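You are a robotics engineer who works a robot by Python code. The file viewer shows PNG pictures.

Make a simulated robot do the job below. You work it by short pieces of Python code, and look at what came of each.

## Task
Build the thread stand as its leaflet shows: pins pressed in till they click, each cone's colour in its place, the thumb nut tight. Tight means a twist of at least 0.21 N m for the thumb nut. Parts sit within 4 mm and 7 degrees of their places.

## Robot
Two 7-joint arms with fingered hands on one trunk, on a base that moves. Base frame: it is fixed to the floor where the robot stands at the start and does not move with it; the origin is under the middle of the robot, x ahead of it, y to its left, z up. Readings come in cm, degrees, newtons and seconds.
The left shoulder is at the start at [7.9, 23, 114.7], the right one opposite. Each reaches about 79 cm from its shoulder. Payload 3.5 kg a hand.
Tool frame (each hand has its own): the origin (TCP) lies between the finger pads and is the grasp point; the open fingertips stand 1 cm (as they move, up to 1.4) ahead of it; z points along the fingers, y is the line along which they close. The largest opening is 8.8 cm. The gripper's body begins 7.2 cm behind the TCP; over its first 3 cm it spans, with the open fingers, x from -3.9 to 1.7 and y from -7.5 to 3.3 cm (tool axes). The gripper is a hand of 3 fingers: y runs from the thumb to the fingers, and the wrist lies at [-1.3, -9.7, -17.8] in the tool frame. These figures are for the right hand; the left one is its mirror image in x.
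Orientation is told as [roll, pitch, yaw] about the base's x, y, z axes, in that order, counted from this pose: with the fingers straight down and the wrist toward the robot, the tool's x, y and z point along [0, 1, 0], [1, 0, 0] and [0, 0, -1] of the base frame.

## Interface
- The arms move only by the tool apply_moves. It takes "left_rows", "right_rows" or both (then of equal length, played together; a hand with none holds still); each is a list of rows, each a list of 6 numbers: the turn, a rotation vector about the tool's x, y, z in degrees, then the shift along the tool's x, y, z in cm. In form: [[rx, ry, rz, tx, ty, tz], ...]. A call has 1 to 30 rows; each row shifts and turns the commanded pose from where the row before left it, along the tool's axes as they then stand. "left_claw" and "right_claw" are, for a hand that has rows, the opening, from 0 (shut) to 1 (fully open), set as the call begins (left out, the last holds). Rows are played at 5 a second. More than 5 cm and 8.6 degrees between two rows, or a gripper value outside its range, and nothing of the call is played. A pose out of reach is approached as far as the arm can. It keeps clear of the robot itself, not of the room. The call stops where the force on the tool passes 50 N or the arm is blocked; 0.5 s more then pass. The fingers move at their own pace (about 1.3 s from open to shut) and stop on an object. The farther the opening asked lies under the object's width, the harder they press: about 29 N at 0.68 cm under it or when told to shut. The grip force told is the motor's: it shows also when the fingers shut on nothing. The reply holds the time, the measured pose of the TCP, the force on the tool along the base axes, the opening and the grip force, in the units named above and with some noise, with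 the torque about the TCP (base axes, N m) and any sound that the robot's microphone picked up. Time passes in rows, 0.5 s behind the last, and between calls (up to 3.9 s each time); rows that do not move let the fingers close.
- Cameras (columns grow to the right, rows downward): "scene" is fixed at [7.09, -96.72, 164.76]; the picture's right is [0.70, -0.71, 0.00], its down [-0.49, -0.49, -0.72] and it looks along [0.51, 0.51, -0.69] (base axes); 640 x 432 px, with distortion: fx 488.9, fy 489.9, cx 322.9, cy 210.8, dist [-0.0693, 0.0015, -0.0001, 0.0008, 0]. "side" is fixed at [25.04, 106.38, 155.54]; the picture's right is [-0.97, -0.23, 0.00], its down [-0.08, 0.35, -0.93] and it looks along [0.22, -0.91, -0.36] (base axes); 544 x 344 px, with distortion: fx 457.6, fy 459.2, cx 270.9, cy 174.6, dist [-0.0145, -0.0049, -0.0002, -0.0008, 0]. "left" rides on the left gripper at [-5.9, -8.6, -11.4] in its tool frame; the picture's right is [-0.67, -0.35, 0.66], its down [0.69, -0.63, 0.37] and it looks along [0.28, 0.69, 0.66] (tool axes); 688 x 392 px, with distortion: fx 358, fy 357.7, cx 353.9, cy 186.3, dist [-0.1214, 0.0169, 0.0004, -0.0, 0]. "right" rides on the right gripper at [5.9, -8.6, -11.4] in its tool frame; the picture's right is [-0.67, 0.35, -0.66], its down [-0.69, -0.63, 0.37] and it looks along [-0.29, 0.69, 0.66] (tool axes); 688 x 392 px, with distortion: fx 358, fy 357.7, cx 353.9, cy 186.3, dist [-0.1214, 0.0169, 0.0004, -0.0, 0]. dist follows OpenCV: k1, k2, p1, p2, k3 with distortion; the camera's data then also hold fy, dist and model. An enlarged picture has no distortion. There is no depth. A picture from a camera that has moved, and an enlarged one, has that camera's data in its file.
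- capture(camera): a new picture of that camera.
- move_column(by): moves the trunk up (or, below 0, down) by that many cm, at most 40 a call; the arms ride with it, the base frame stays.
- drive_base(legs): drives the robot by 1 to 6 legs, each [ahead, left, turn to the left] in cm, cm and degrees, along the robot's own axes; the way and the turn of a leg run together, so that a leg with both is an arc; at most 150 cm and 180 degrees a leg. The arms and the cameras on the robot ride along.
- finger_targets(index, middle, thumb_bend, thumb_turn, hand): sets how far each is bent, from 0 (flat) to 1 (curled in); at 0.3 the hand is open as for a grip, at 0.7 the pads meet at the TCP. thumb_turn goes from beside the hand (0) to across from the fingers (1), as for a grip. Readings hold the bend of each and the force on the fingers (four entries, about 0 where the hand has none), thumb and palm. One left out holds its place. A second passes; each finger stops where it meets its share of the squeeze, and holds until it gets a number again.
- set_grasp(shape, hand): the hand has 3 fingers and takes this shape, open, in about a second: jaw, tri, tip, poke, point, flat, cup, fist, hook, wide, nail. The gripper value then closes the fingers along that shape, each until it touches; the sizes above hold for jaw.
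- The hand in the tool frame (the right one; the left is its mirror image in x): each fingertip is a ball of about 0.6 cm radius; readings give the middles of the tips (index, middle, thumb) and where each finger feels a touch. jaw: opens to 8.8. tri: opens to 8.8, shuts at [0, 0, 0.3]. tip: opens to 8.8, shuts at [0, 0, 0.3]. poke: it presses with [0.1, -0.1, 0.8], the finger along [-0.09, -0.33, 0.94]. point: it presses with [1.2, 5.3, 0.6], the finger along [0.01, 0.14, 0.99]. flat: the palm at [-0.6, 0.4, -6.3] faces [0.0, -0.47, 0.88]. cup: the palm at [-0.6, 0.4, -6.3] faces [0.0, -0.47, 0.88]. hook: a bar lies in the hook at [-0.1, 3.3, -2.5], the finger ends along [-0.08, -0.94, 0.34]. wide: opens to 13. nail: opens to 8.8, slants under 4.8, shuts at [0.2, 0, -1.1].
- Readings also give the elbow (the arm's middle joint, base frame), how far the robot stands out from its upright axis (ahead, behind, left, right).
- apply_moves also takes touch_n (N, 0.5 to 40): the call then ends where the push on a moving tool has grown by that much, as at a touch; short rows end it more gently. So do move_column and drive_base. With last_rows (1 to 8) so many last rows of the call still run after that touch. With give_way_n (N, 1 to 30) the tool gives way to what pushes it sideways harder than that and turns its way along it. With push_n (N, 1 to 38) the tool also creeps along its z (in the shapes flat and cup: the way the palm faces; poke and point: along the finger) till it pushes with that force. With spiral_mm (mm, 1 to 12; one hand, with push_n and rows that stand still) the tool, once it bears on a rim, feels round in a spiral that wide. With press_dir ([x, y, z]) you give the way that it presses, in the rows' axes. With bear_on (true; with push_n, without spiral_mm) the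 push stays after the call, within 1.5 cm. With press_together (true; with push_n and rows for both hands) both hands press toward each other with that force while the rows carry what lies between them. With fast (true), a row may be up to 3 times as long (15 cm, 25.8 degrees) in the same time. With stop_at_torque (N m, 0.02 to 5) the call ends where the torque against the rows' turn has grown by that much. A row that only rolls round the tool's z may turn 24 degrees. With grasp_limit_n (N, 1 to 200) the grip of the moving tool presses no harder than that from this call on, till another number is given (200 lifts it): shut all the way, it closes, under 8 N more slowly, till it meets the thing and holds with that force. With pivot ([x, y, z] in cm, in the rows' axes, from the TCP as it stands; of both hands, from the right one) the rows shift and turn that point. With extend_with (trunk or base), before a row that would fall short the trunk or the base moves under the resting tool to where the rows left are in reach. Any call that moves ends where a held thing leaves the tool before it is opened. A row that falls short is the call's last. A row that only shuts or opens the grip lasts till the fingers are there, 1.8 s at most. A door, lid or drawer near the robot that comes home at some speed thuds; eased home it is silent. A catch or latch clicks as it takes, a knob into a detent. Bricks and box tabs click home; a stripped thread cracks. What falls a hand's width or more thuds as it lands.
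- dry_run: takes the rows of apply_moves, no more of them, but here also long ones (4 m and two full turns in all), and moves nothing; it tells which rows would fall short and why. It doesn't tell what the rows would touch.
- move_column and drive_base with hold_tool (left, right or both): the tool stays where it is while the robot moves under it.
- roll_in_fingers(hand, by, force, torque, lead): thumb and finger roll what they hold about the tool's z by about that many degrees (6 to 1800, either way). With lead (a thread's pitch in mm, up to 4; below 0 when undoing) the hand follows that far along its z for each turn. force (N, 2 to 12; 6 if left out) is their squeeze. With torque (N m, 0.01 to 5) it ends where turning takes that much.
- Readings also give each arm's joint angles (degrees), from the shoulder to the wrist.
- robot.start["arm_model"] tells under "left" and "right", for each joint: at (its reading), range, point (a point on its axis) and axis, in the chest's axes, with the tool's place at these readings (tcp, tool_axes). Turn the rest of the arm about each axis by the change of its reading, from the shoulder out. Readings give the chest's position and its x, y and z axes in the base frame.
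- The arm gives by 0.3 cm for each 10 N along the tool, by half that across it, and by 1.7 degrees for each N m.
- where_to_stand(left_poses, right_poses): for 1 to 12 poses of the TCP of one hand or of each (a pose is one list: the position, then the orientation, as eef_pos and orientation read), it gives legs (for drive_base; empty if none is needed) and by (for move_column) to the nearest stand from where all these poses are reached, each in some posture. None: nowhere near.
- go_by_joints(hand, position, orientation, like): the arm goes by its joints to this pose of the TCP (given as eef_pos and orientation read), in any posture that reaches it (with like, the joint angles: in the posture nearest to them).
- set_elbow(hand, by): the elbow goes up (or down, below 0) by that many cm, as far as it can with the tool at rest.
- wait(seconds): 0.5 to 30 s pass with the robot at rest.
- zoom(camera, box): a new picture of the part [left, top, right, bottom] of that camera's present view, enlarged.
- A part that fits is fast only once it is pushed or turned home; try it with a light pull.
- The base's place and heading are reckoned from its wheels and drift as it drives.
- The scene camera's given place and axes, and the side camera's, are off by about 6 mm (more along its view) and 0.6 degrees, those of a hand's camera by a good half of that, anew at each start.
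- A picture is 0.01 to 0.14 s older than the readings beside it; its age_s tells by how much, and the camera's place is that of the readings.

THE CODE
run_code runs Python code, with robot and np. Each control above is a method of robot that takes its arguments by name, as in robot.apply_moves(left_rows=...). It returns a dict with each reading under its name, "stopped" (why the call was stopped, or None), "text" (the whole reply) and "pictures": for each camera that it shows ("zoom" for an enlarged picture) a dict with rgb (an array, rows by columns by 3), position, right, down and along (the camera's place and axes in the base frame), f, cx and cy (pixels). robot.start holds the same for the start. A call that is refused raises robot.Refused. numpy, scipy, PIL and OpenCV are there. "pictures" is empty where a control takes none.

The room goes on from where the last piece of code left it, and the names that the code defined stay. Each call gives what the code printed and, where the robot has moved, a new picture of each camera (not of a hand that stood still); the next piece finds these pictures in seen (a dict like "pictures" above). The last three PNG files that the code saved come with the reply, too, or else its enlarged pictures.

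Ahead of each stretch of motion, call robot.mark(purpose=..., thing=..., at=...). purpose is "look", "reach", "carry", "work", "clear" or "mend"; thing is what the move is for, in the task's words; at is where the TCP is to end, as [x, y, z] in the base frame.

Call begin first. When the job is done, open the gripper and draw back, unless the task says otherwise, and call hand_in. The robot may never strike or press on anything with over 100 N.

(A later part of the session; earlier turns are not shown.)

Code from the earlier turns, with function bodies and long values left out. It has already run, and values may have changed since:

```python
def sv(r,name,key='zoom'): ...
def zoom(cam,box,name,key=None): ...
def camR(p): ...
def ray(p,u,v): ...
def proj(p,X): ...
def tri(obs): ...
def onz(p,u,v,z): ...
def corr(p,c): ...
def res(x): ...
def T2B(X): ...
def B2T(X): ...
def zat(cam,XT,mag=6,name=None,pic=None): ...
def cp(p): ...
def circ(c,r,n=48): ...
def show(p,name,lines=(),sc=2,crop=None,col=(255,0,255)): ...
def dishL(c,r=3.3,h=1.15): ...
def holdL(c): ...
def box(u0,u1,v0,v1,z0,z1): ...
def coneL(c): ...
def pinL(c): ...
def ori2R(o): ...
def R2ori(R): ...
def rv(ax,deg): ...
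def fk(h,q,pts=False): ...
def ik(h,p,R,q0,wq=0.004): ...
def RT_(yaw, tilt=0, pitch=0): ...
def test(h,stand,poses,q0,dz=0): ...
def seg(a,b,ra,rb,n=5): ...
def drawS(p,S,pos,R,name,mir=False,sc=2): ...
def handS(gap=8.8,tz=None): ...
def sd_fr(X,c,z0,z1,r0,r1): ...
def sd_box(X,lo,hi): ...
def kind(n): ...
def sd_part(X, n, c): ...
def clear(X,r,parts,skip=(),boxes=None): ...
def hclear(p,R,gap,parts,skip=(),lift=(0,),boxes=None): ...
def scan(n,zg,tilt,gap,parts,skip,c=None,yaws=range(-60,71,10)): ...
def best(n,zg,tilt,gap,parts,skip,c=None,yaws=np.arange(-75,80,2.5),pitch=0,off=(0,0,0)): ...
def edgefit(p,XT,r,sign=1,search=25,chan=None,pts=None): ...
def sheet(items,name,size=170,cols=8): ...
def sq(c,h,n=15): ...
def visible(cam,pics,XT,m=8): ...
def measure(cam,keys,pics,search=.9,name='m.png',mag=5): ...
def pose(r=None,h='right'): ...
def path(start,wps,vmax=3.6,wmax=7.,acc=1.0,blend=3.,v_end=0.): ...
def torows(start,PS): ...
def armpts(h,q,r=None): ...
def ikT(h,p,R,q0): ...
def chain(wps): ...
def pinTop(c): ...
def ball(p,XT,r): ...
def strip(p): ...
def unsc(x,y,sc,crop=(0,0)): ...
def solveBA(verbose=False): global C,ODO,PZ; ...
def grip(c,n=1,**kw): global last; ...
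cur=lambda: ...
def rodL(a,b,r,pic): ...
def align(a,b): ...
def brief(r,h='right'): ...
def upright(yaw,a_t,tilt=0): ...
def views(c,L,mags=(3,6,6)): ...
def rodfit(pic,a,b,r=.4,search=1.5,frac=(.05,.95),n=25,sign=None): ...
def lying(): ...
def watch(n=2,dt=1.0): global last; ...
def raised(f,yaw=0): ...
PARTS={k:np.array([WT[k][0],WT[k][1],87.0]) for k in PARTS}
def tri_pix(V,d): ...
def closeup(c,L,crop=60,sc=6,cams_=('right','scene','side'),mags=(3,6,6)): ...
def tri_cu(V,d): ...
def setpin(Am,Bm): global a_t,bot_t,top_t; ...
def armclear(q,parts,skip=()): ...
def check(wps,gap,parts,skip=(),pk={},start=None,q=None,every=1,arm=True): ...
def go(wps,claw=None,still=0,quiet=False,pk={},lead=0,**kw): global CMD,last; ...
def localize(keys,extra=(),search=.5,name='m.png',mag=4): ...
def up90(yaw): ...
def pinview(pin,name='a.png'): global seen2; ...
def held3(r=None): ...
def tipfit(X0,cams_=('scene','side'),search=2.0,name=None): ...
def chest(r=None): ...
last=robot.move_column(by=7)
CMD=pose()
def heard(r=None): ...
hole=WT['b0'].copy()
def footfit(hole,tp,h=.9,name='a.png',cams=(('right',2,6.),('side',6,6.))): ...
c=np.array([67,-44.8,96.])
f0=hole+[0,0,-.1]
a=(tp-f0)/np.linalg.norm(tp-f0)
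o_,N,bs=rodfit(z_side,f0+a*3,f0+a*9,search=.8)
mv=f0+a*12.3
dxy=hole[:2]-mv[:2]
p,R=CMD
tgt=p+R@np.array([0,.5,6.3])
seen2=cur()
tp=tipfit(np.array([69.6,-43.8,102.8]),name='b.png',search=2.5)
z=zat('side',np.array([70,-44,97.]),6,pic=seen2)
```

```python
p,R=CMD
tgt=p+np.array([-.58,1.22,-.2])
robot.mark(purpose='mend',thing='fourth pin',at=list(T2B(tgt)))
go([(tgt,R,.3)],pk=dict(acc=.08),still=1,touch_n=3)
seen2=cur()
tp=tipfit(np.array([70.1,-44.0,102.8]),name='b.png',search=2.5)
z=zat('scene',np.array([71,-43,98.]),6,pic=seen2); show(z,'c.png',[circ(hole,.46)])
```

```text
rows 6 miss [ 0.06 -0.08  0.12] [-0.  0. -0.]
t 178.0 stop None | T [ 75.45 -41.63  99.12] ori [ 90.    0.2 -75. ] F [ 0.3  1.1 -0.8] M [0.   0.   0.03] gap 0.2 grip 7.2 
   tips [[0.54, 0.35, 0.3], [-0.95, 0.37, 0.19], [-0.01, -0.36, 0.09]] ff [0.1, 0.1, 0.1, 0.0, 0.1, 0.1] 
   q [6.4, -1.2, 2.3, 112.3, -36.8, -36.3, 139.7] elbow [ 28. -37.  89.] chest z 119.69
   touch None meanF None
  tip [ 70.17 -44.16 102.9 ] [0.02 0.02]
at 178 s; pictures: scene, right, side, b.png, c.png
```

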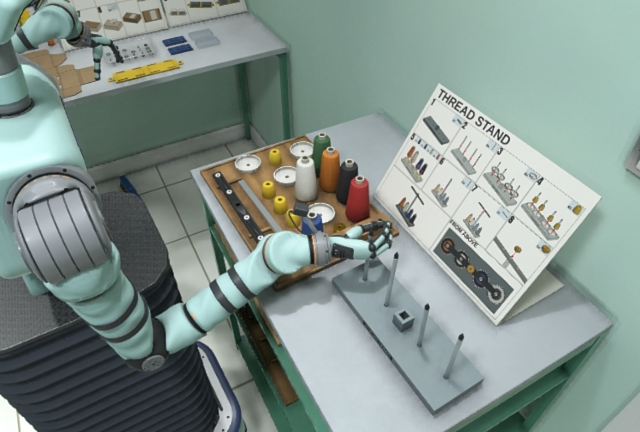

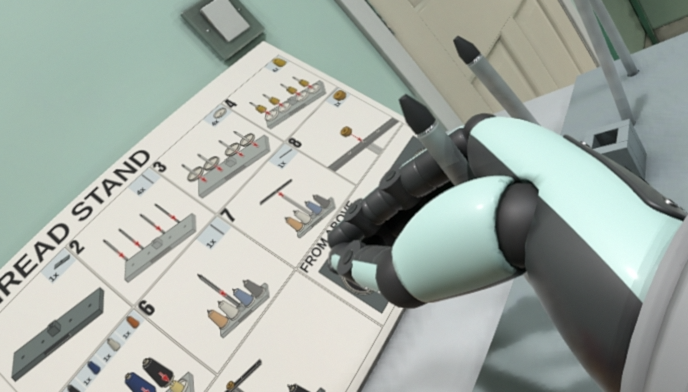

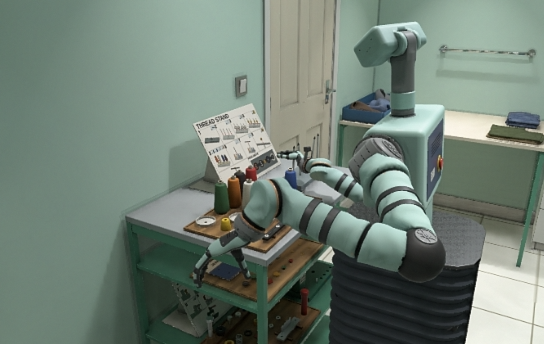

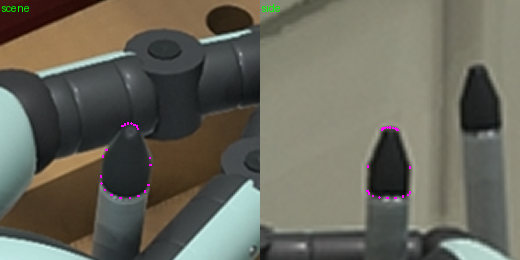

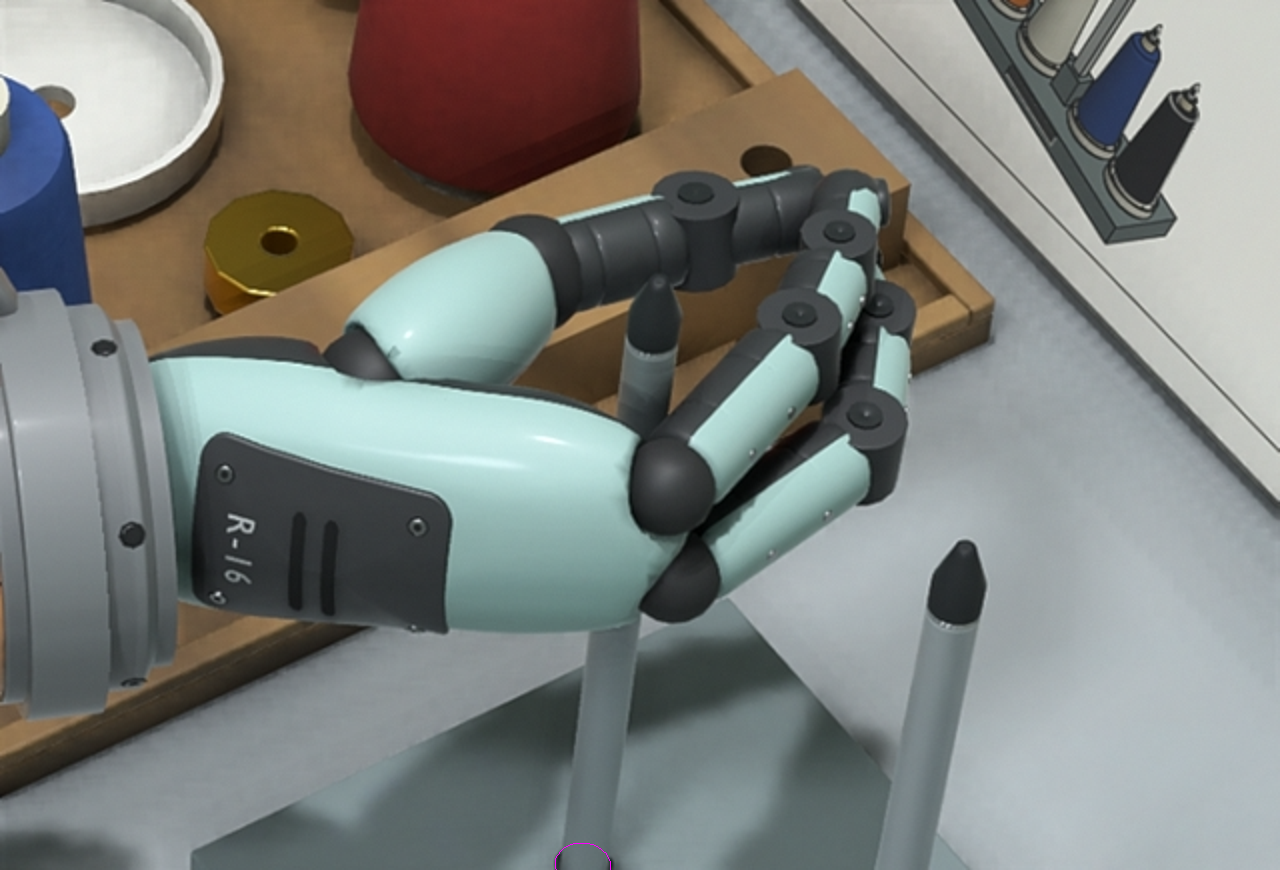

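```python
def fing(**kw):
    global last
    last=robot.finger_targets(hand='right',**kw); brief(last); print('   bend',last['right_bend']); return last
fing(thumb_bend=.87)
seen2=cur()
z=zat('scene',np.array([71,-43,98.]),6,pic=seen2); show(z,'c.png',[circ(hole,.46)])
```

```text
t 178.9 stop None | T [ 75.46 -41.64  99.12] ori [ 90.    0.2 -75. ] F [ 0.2 -0.3  0.3] M [ 0.04 -0.05  0.  ] gap 0.01 grip 0.0 
   tips [[0.46, 0.54, 0.32], [-0.95, 0.5, 0.24], [0.01, -0.12, 0.03]] ff [0.0, 0.0, 0.0, 0.0, 0.1, 0.1] 
   q [6.4, -1.2, 2.3, 112.3, -36.8, -36.2, 139.7] elbow [ 28. -37.  89.] chest z 119.69
   touch None meanF [-0.03  0.06 -0.2 ]
   bend [0.7, 0.71, 0.72, 1.0]
at 179 s; pictures: scene, side, c.png
```

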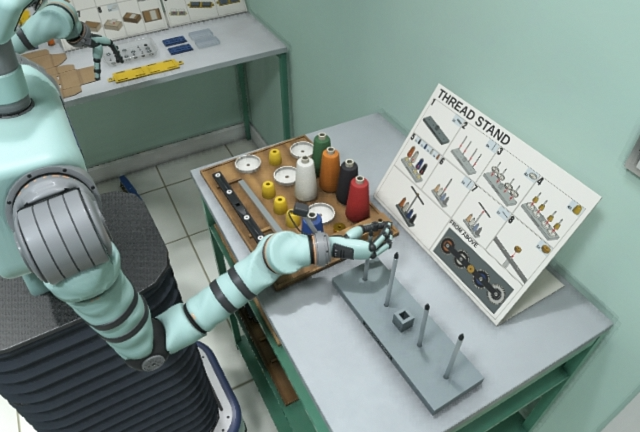

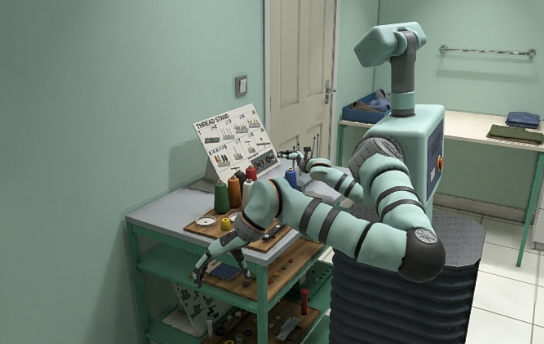

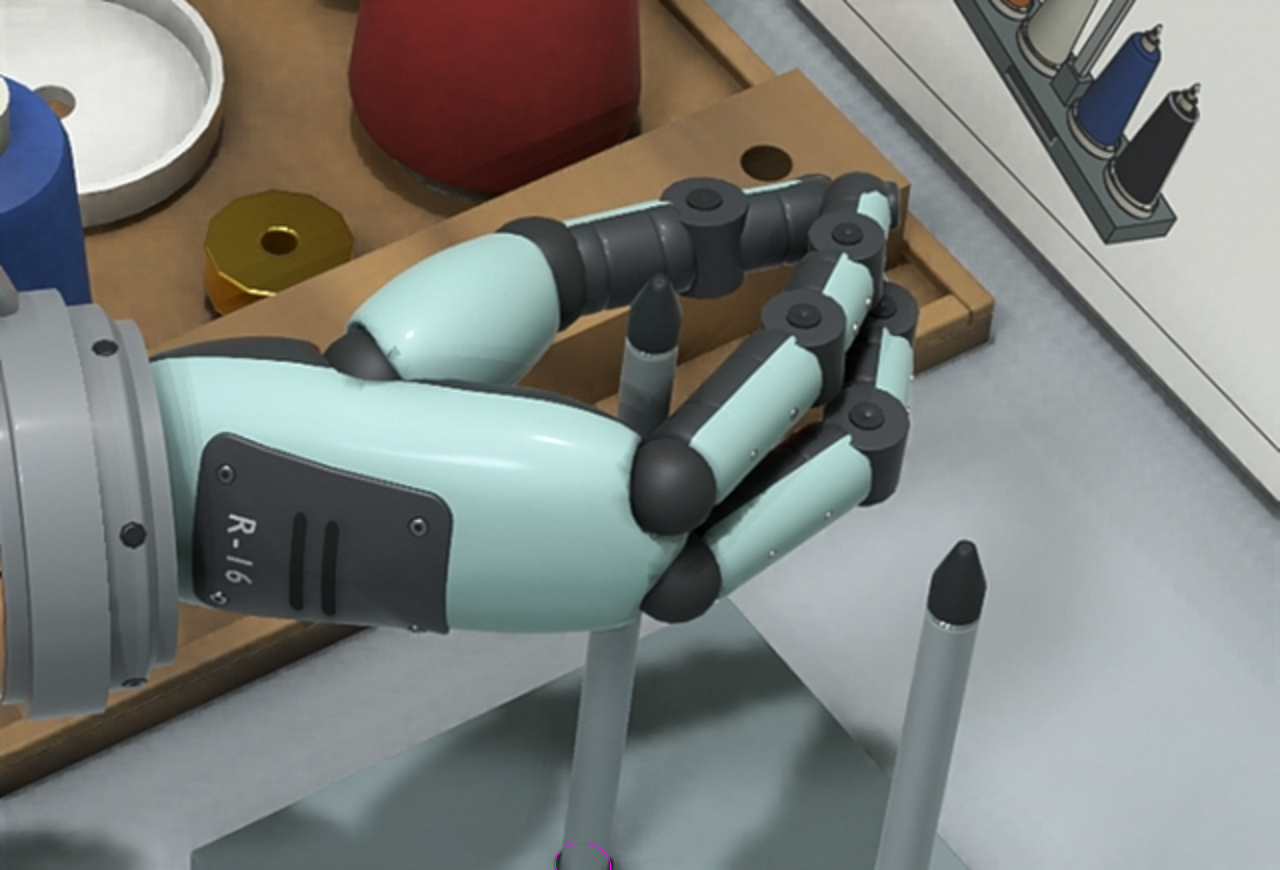

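```python
fing(thumb_bend=.45)
fing(index=1.,middle=1.)
seen2=cur()
tp=tipfit(np.array([70.1,-44.0,102.8]),name='b.png',search=2.5)
z=zat('scene',np.array([71,-43,98.]),6,pic=seen2); show(z,'c.png',[circ(hole,.46)])
```

```text
t 180.2 stop None | T [ 75.46 -41.64  99.12] ori [ 90.    0.2 -75. ] F [ 0.1  0.  -0.3] M [-0.04 -0.    0.  ] gap 1.04 grip 0.0 
   tips [[0.43, -0.06, 0.16], [-0.88, 0.37, 0.16], [-0.32, -2.47, 0.37]] ff [0.0, 0.1, 0.0, 0.0, 0.1, 0.0] 
   q [6.4, -1.2, 2.3, 112.3, -36.8, -36.2, 139.7] elbow [ 28. -37.  89.] chest z 119.69
   touch None meanF [0.03 0.03 0.18]
   bend [0.73, 0.71, 0.69, 1.0]
t 181.5 stop None | T [ 75.46 -41.64  99.12] ori [ 90.    0.2 -75. ] F [0.1 0.3 0.1] M [0.02 0.01 0.  ] gap 1.79 grip 0.1 
   tips [[0.38, -0.5, -0.27], [-0.67, -1.21, -1.01], [-0.4, -3.61, 0.33]] ff [0.1, 0.0, 0.1, 0.0, 0.0, 0.0] 
   q [6.4, -1.2, 2.3, 112.3, -36.8, -36.2, 139.7] elbow [ 28. -37.  89.] chest z 119.69
   touch None meanF [0.06 0.05 0.01]
   bend [0.75, 0.79, 0.48, 1.0]
  tip [ 70.15 -44.11 102.91] [0.02 0.02]
at 181 s; pictures: scene, right, side, b.png, c.png
```

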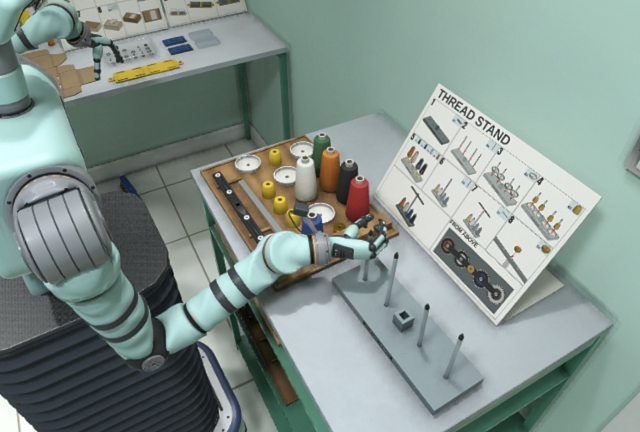

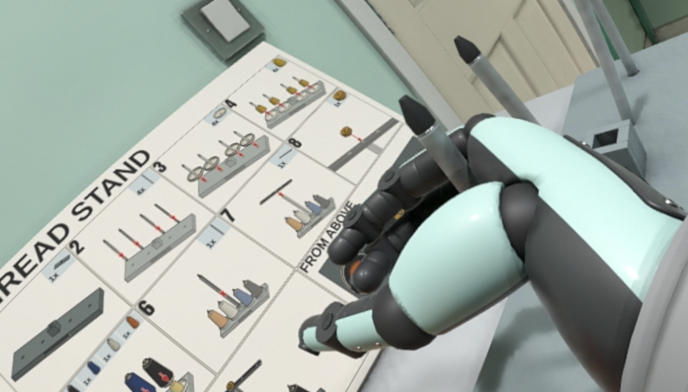

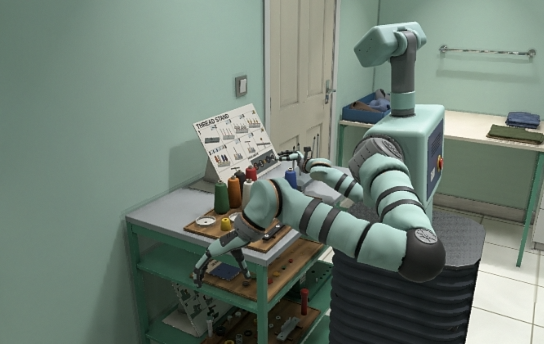

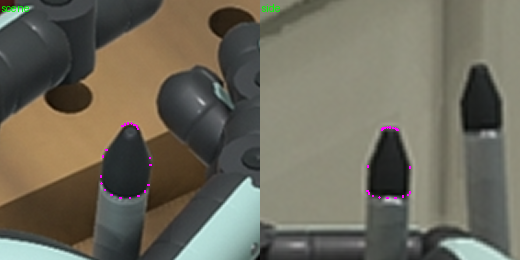

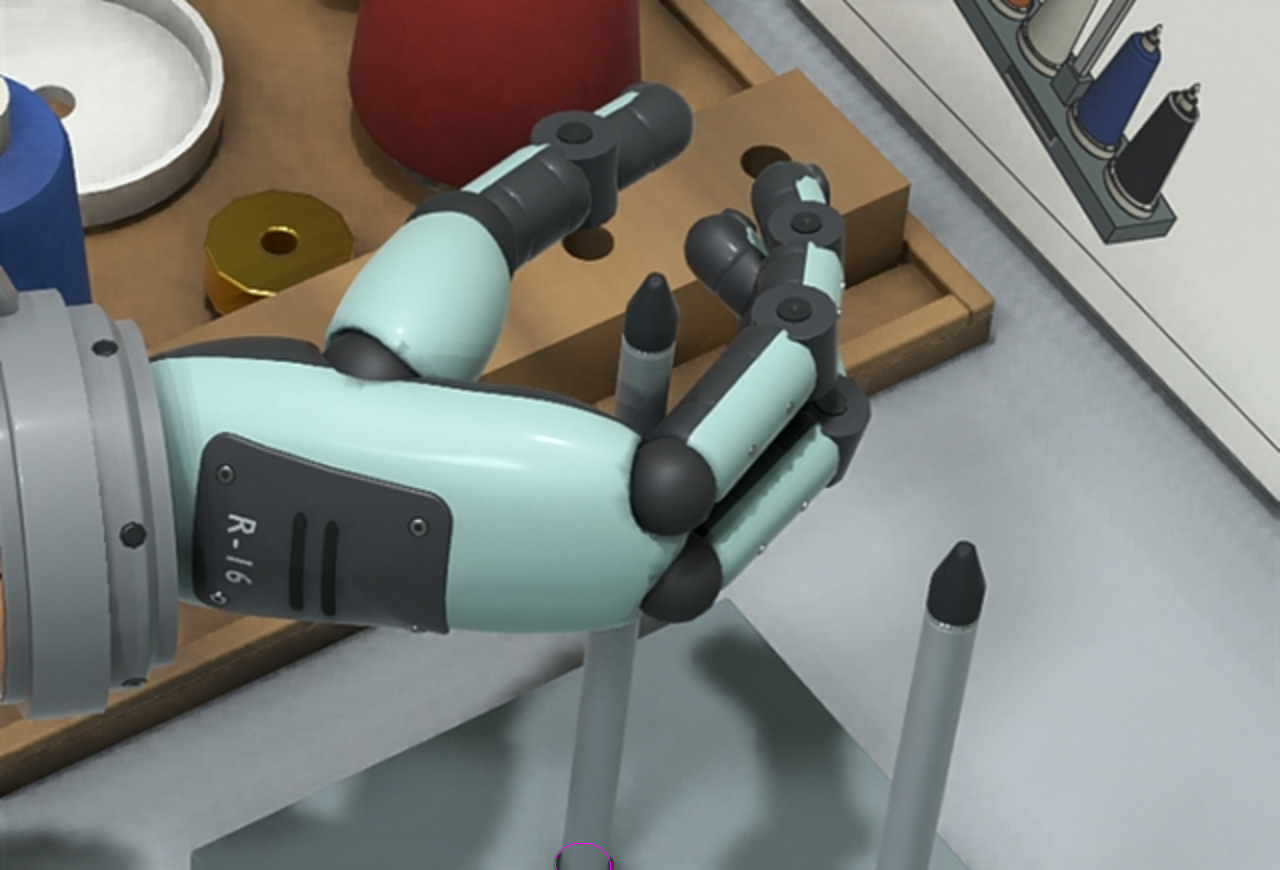

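```python
last=robot.apply_moves(right_rows=[[0.]*6],grasp_limit_n=20); brief(last); print(last['right_bend'])
if last['right_bend'][0]<.95: fing(index=1.,middle=1.)
seen2=cur()
tp=tipfit(np.array([70.1,-44.0,102.8]),name='b.png',search=2.5)
z=zat('scene',np.array([71,-43,98.]),6,pic=seen2); show(z,'c.png',[circ(hole,.46)])
```

```text
t 182.2 stop None | T [ 75.46 -41.64  99.12] ori [ 90.    0.2 -75. ] F [0. 0. 0.] M [ 0.02 -0.03 -0.02] gap 1.24 grip 0.1 
   tips [[0.32, -0.99, -0.89], [-0.83, -1.77, -2.19], [-0.35, -3.4, 0.29]] ff [0.0, 0.0, 0.0, 0.0, 0.0, 0.0] 
   q [6.4, -1.2, 2.3, 112.3, -36.8, -36.2, 139.7] elbow [ 28. -37.  89.] chest z 119.69
   touch None meanF [ 0.39  0.03 -0.11]
[0.79, 0.86, 0.49, 1.0]
t 183.5 stop None | T [ 75.46 -41.64  99.12] ori [ 90.    0.2 -75. ] F [-0.4  0.9 -0.8] M [ 0.02 -0.04  0.  ] gap 1.91 grip 0.0 
   tips [[0.38, -1.51, -2.53], [-0.9, -1.4, -3.87], [-0.35, -3.4, 0.29]] ff [0.0, 0.0, 0.0, 0.0, 0.1, 0.0] 
   q [6.4, -1.2, 2.3, 112.3, -36.8, -36.2, 139.7] elbow [ 28. -37.  89.] chest z 119.69
   touch None meanF [0.42 0.01 0.02]
   bend [0.87, 0.94, 0.4, 1.0]
  tip [ 69.61 -43.99 102.64] [0.58 0.58]
at 183 s; pictures: scene, side, b.png, c.png
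```

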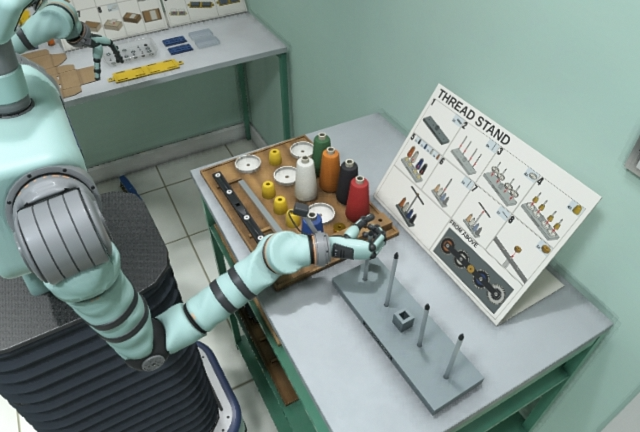

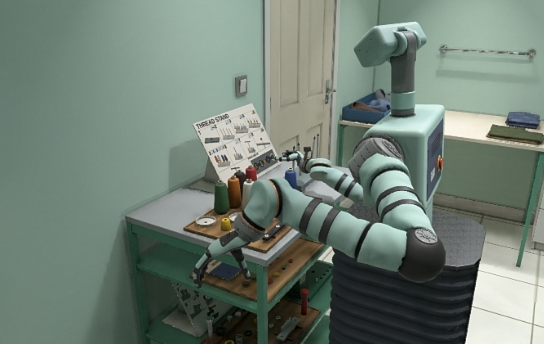

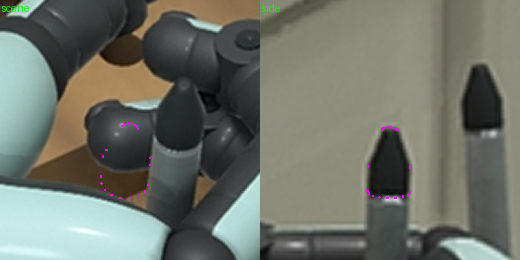

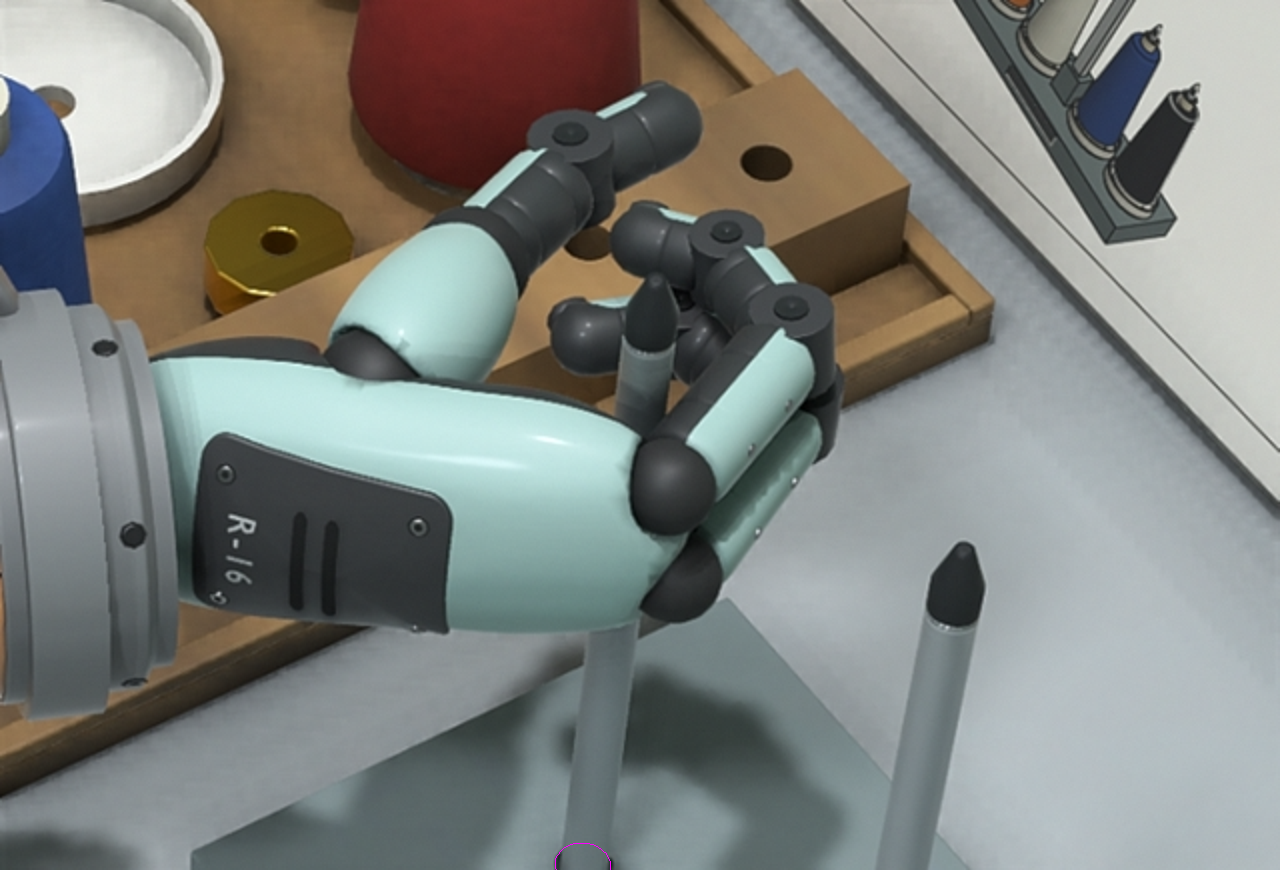

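```python
last=robot.wait(seconds=2.2); brief(last); print(last['right_bend'])
seen2=cur()
z=zat('scene',np.array([71,-43,98.]),6,pic=seen2); show(z,'c.png',[circ(hole,.46)])
```

```text
t 185.7 stop None | T [ 75.46 -41.64  99.12] ori [ 90.    0.2 -75. ] F [ 0.9 -0.1  0.1] M [-0.03  0.02  0.02] gap 4.4 grip 0.0 
   tips [[0.35, -0.46, -4.8], [-0.85, -0.64, -4.72], [-0.35, -3.4, 0.29]] ff [0.0, 0.0, 0.1, 0.0, 0.0, 0.0] 
   q [6.4, -1.2, 2.3, 112.3, -36.8, -36.2, 139.7] elbow [ 28. -37.  89.] chest z 119.69
   touch None meanF [-0.2   0.11  0.26]
[1.0, 1.0, 0.37, 1.0]
at 186 s; pictures: scene, right, side, c.png
```

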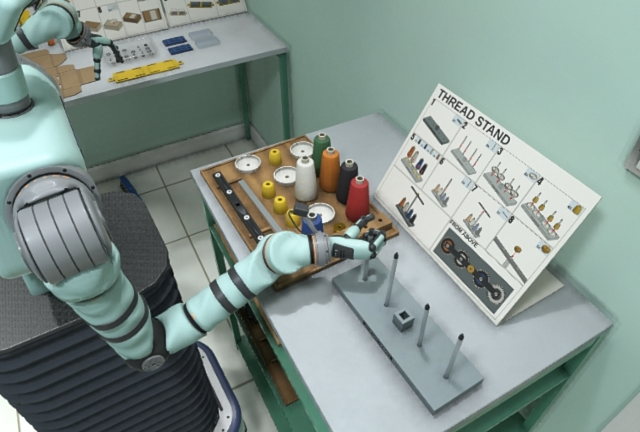

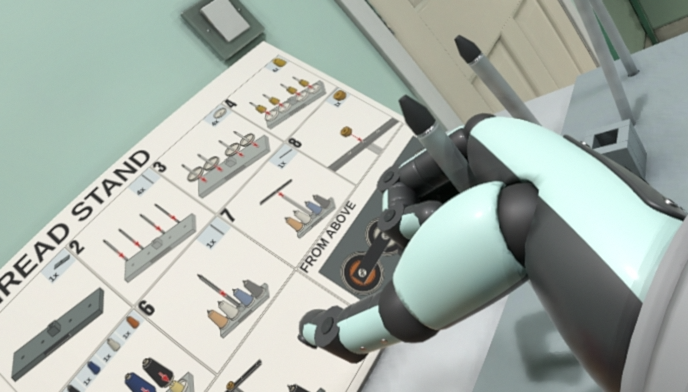

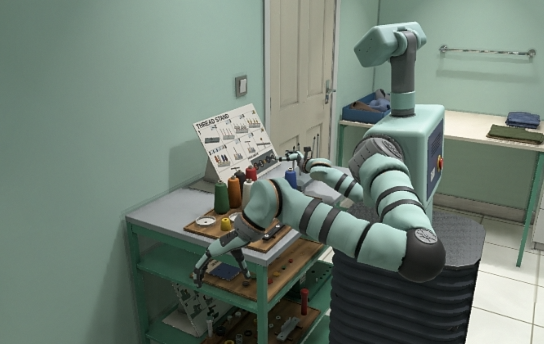

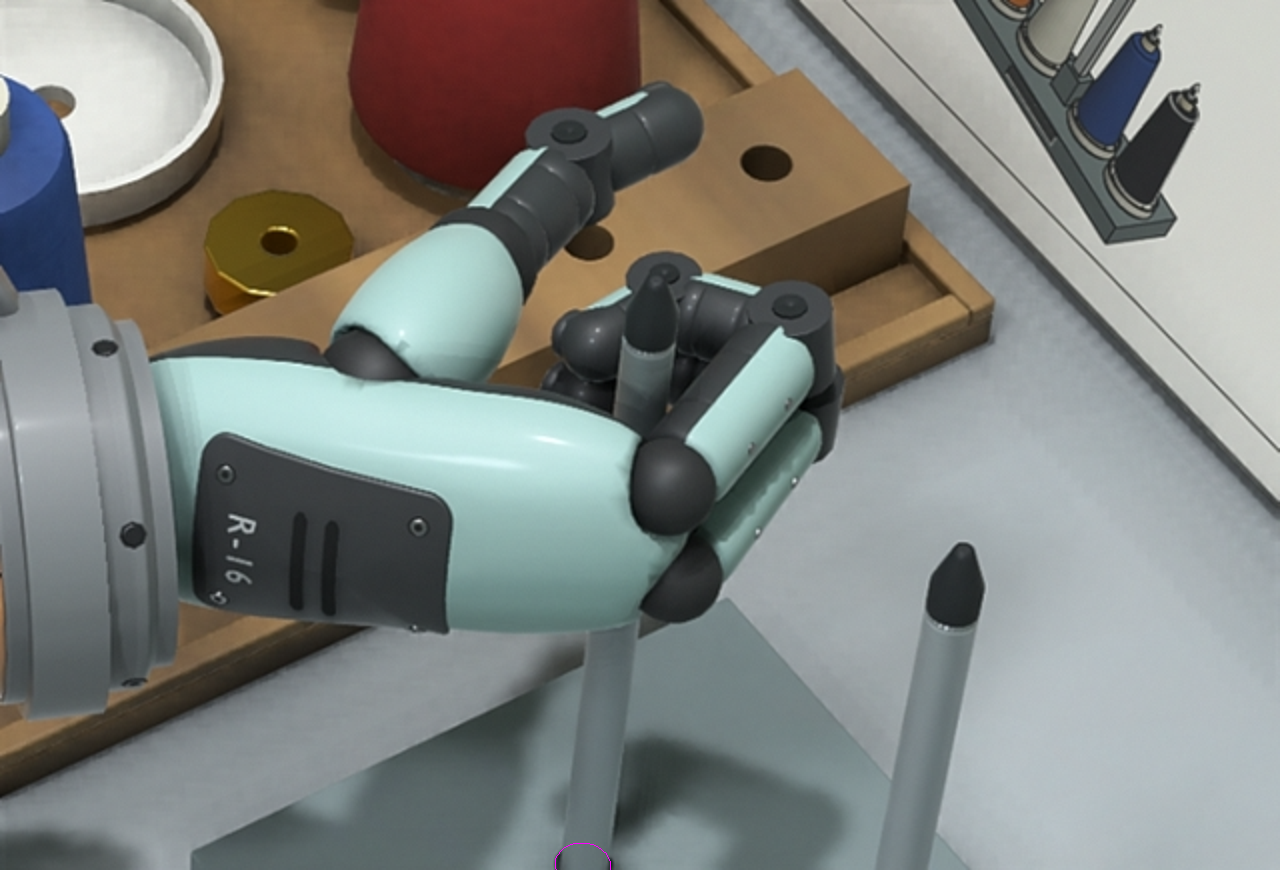

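```python
grip(.34,n=1)
print(last['right_bend'])
fing(thumb_bend=1.)
for i in range(6):
    if last['right_bend'][2]>.985 or last['right_finger forces'][4]>1: break
    last=robot.wait(seconds=.8); print(last['right_bend'],last['right_fingertips'],last['right_finger forces'])
seen2=cur()
z=zat('scene',np.array([71,-43,98.]),6,pic=seen2); show(z,'c.png',[circ(hole,.46)])
```

```text
t 187.0 stop None | T [ 75.46 -41.64  99.12] ori [ 90.    0.2 -75. ] F [ 0.5  0.  -0.9] M [-0.02 -0.01 -0.01] gap 3.0 grip 0.1 
   tips [[0.5, 2.0, 0.31], [-0.9, 2.04, 0.27], [0.05, -2.19, 0.26]] ff [0.0, 0.0, 0.0, 0.0, 0.0, 0.0] 
   q [6.4, -1.2, 2.3, 112.3, -36.8, -36.2, 139.7] elbow [ 28. -37.  89.] chest z 119.69
   touch None meanF [0.17 0.1  0.2 ]
[0.57, 0.57, 0.57, 1.0]
t 188.3 stop None | T [ 75.46 -41.64  99.12] ori [ 90.    0.2 -75. ] F [-0.8  0.4  0.3] M [ 0.03 -0.03 -0.01] gap 0.74 grip 0.0 
   tips [[0.64, 2.6, 0.26], [-0.9, 2.04, 0.27], [1.11, 2.39, -1.82]] ff [0.0, 0.0, 0.0, 0.0, 0.0, 0.0] 
   q [6.4, -1.2, 2.3, 112.3, -36.8, -36.3, 139.7] elbow [ 28. -37.  89.] chest z 119.69
   touch None meanF [-0.18  0.04  0.18]
   bend [0.52, 0.56, 1.0, 0.74]
at 188 s; pictures: scene, right, side, c.png
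```

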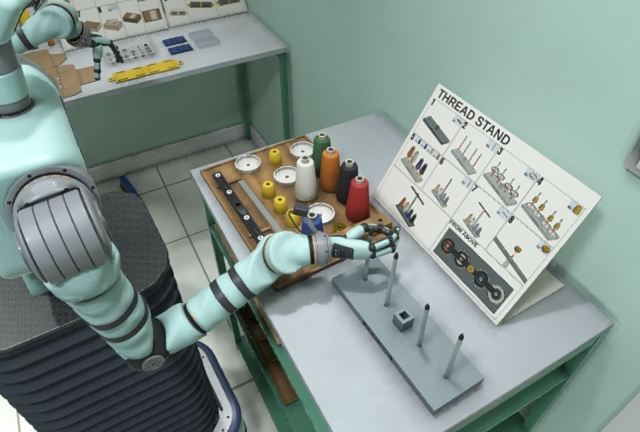

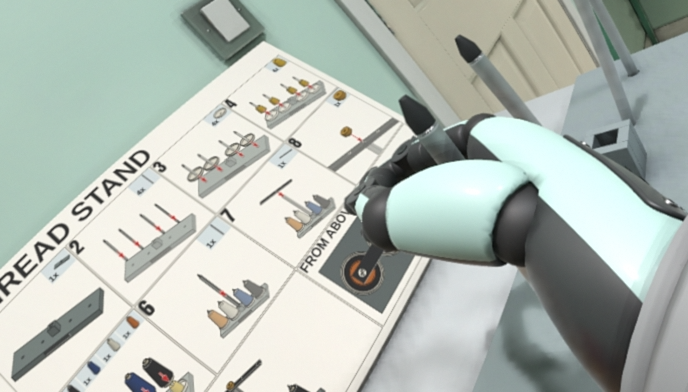

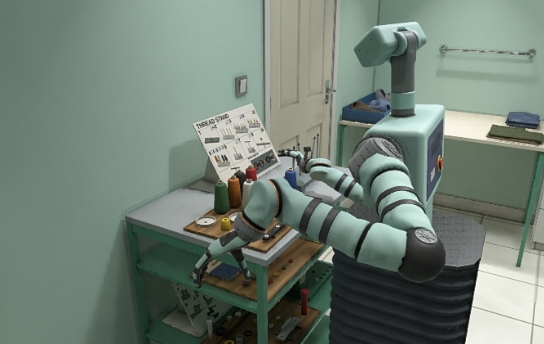

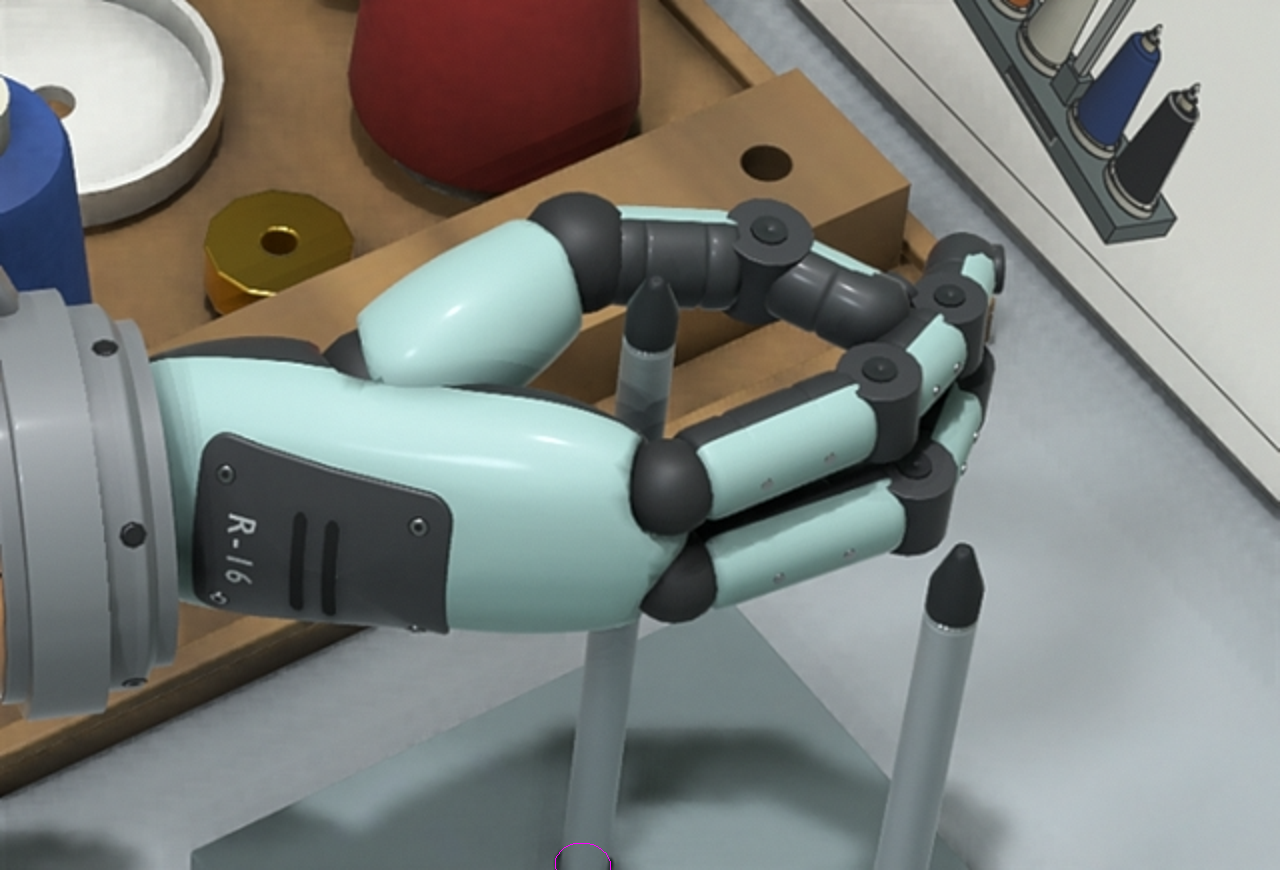

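```python
grip(.3,n=1,grasp_limit_n=10)
grip(0,n=1)
tips=np.array(last['right_fingertips'])
if tips[0,1]-tips[2,1]<1.25 and abs(tips[2,2]-.2)<.4:
    p,R=CMD
    go([(p+R@np.array([0,0,.75]),R,.3)],pk=dict(acc=.2),still=2)
seen2=cur()
z=zat('scene',np.array([72,-43,97.]),6,pic=seen2); show(z,'c.png',[circ(hole,.46)])
tp=tipfit(np.array([76.5,-42.0,101.4]),name='b.png',search=2.5)
```

```text
t 189.0 stop None | T [ 75.46 -41.64  99.12] ori [ 90.    0.2 -75. ] F [ 0.5 -0.6 -0.3] M [-0.01  0.03 -0.01] gap 2.64 grip 0.0 
   tips [[0.49, 1.84, 0.33], [-0.84, 1.91, 0.32], [0.09, -1.61, 0.32]] ff [0.0, 0.1, 0.0, 0.0, 0.1, 0.0] 
   q [6.4, -1.2, 2.3, 112.3, -36.8, -36.2, 139.7] elbow [ 28. -37.  89.] chest z 119.69
   touch None meanF [-0.01 -0.2   0.12]
t 190.5 stop None | T [ 75.46 -41.64  99.12] ori [ 90.    0.2 -75. ] F [ 0.4  0.1 -0.6] M [ 0.01 -0.02 -0.01] gap 0.0 grip 9.9 
   tips [[0.51, 0.3, 0.3], [-0.91, 0.45, 0.33], [-0.03, -0.51, 0.23]] ff [0.0, 0.0, 0.0, 0.0, 0.0, 0.0] 
   q [6.4, -1.2, 2.3, 112.3, -36.8, -36.2, 139.7] elbow [ 28. -37.  89.] chest z 119.69
   touch None meanF [ 0.12  0.02 -0.07]
rows 5 miss [0.08 0.1  0.05] [-0.  0. -0.]
t 191.6 stop None | T [ 76.21 -41.27  99.08] ori [ 90.    0.2 -75. ] F [-0.5 -0.6  0. ] M [0.   0.03 0.01] gap 0.0 grip 9.9 
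   tips [[0.7, 0.08, 0.27], [-1.01, 0.24, 0.18], [-0.06, -0.16, 0.26]] ff [0.0, 0.0, 0.0, 0.0, 0.0, 0.0] 
   q [7.8, -1.7, 2.7, 110.8, -37.5, -36.0, 139.8] elbow [ 29. -37.  90.] chest z 119.69
   touch None meanF [ 0.31  0.02 -0.05]
  tip [ 75.53 -43.23 100.22] [0.39 0.39]
at 192 s; pictures: scene, right, side, c.png, b.png
```

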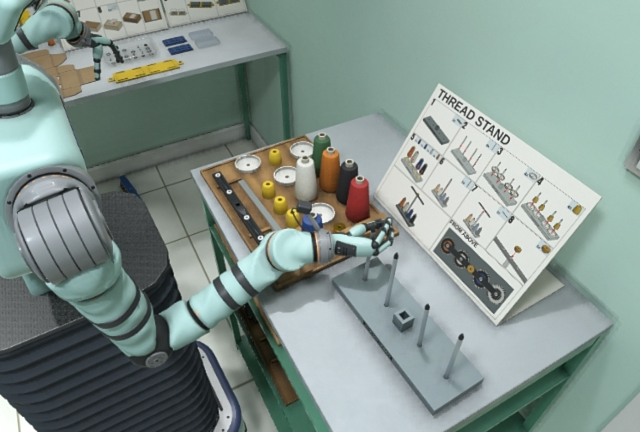

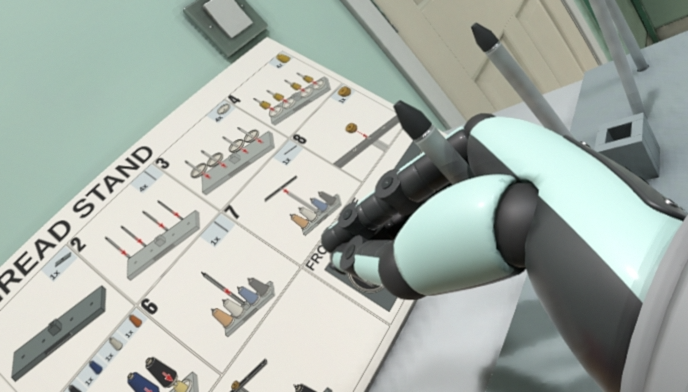

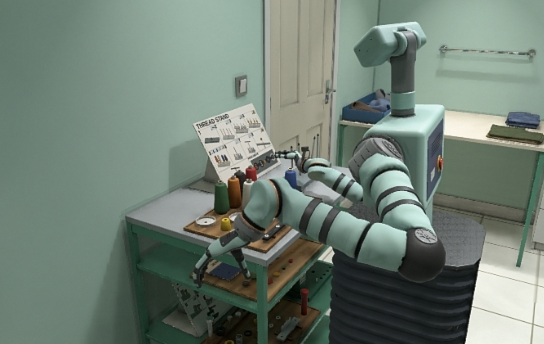

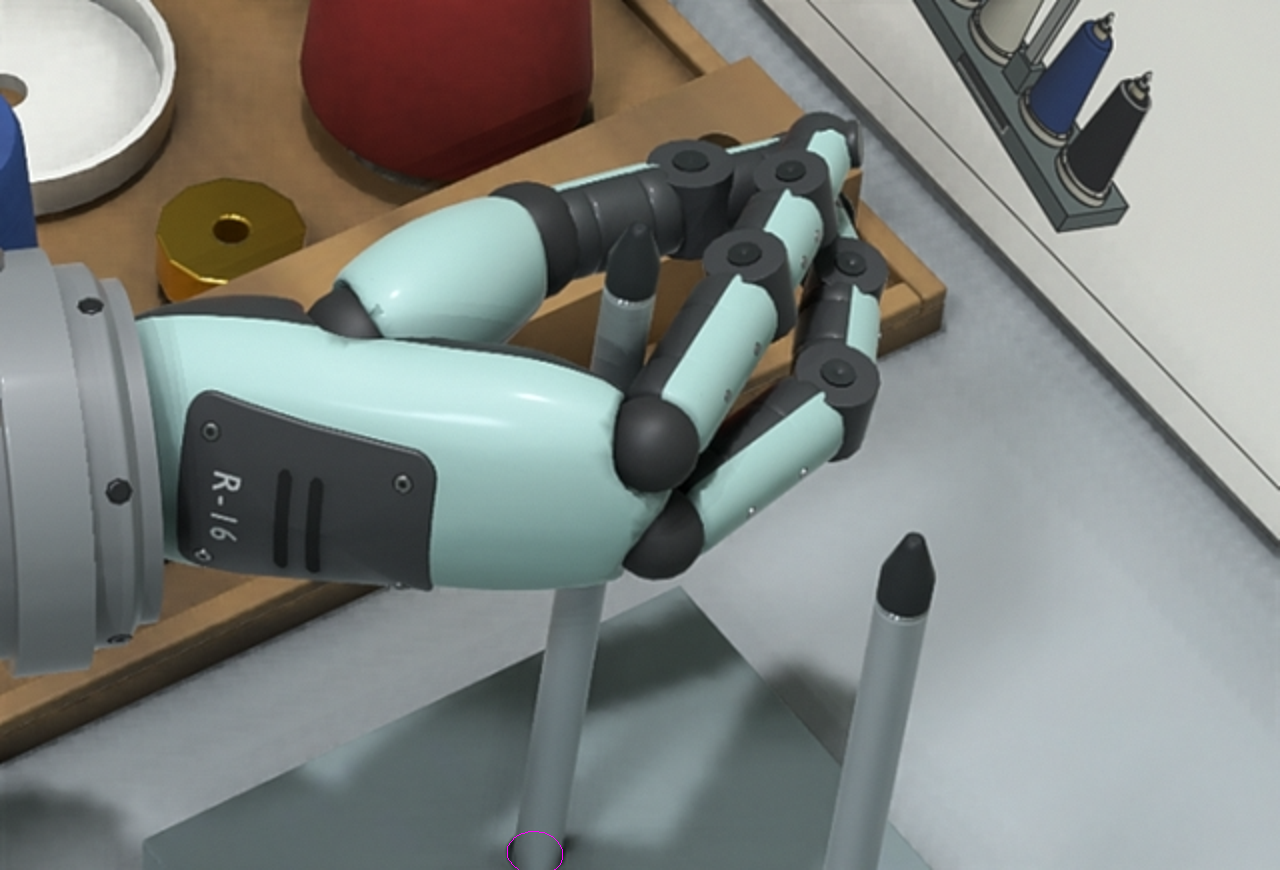

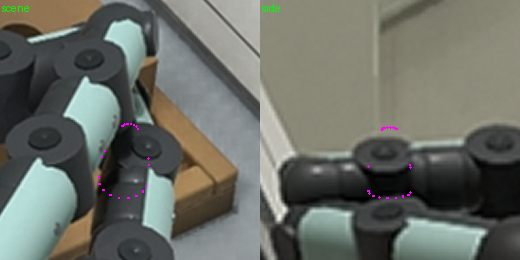

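```python
z1=zat('scene',np.array([70.8,-43.7,102.]),6,pic=seen2); z2=zat('side',np.array([70.8,-43.7,99.]),6,pic=seen2); z3=zat('right',np.array([70.8,-43.7,101.]),3,pic=seen2)
tp=tipfit(np.array([70.9,-43.6,102.9]),name='b.png',search=.7)
p,R=pose(); f0=hole-[0,0,.3]; a=(tp-f0)/np.linalg.norm(tp-f0); print(a,np.degrees(np.arccos(a[2])))
for t in (9,10,11,12): print(t,R.T@(f0+a*t-p-[0,.1,0]))
show(z2,'a.png',rodL(f0,tp,.4,z2)); show(z3,'c.png',rodL(f0+a*9,tp,.4,z3))
```

```text
tip [ 71.01 -43.66 102.89] [0.01 0.01]
[ 0.05 -0.    1.  ] 3.0404855230616348
9 [-1.98  0.97 -5.97]
10 [-0.98  0.99 -5.91]
11 [ 0.02  1.   -5.86]
12 [ 1.01  1.01 -5.81]
at 192 s; pictures: b.png, a.png, c.png
```

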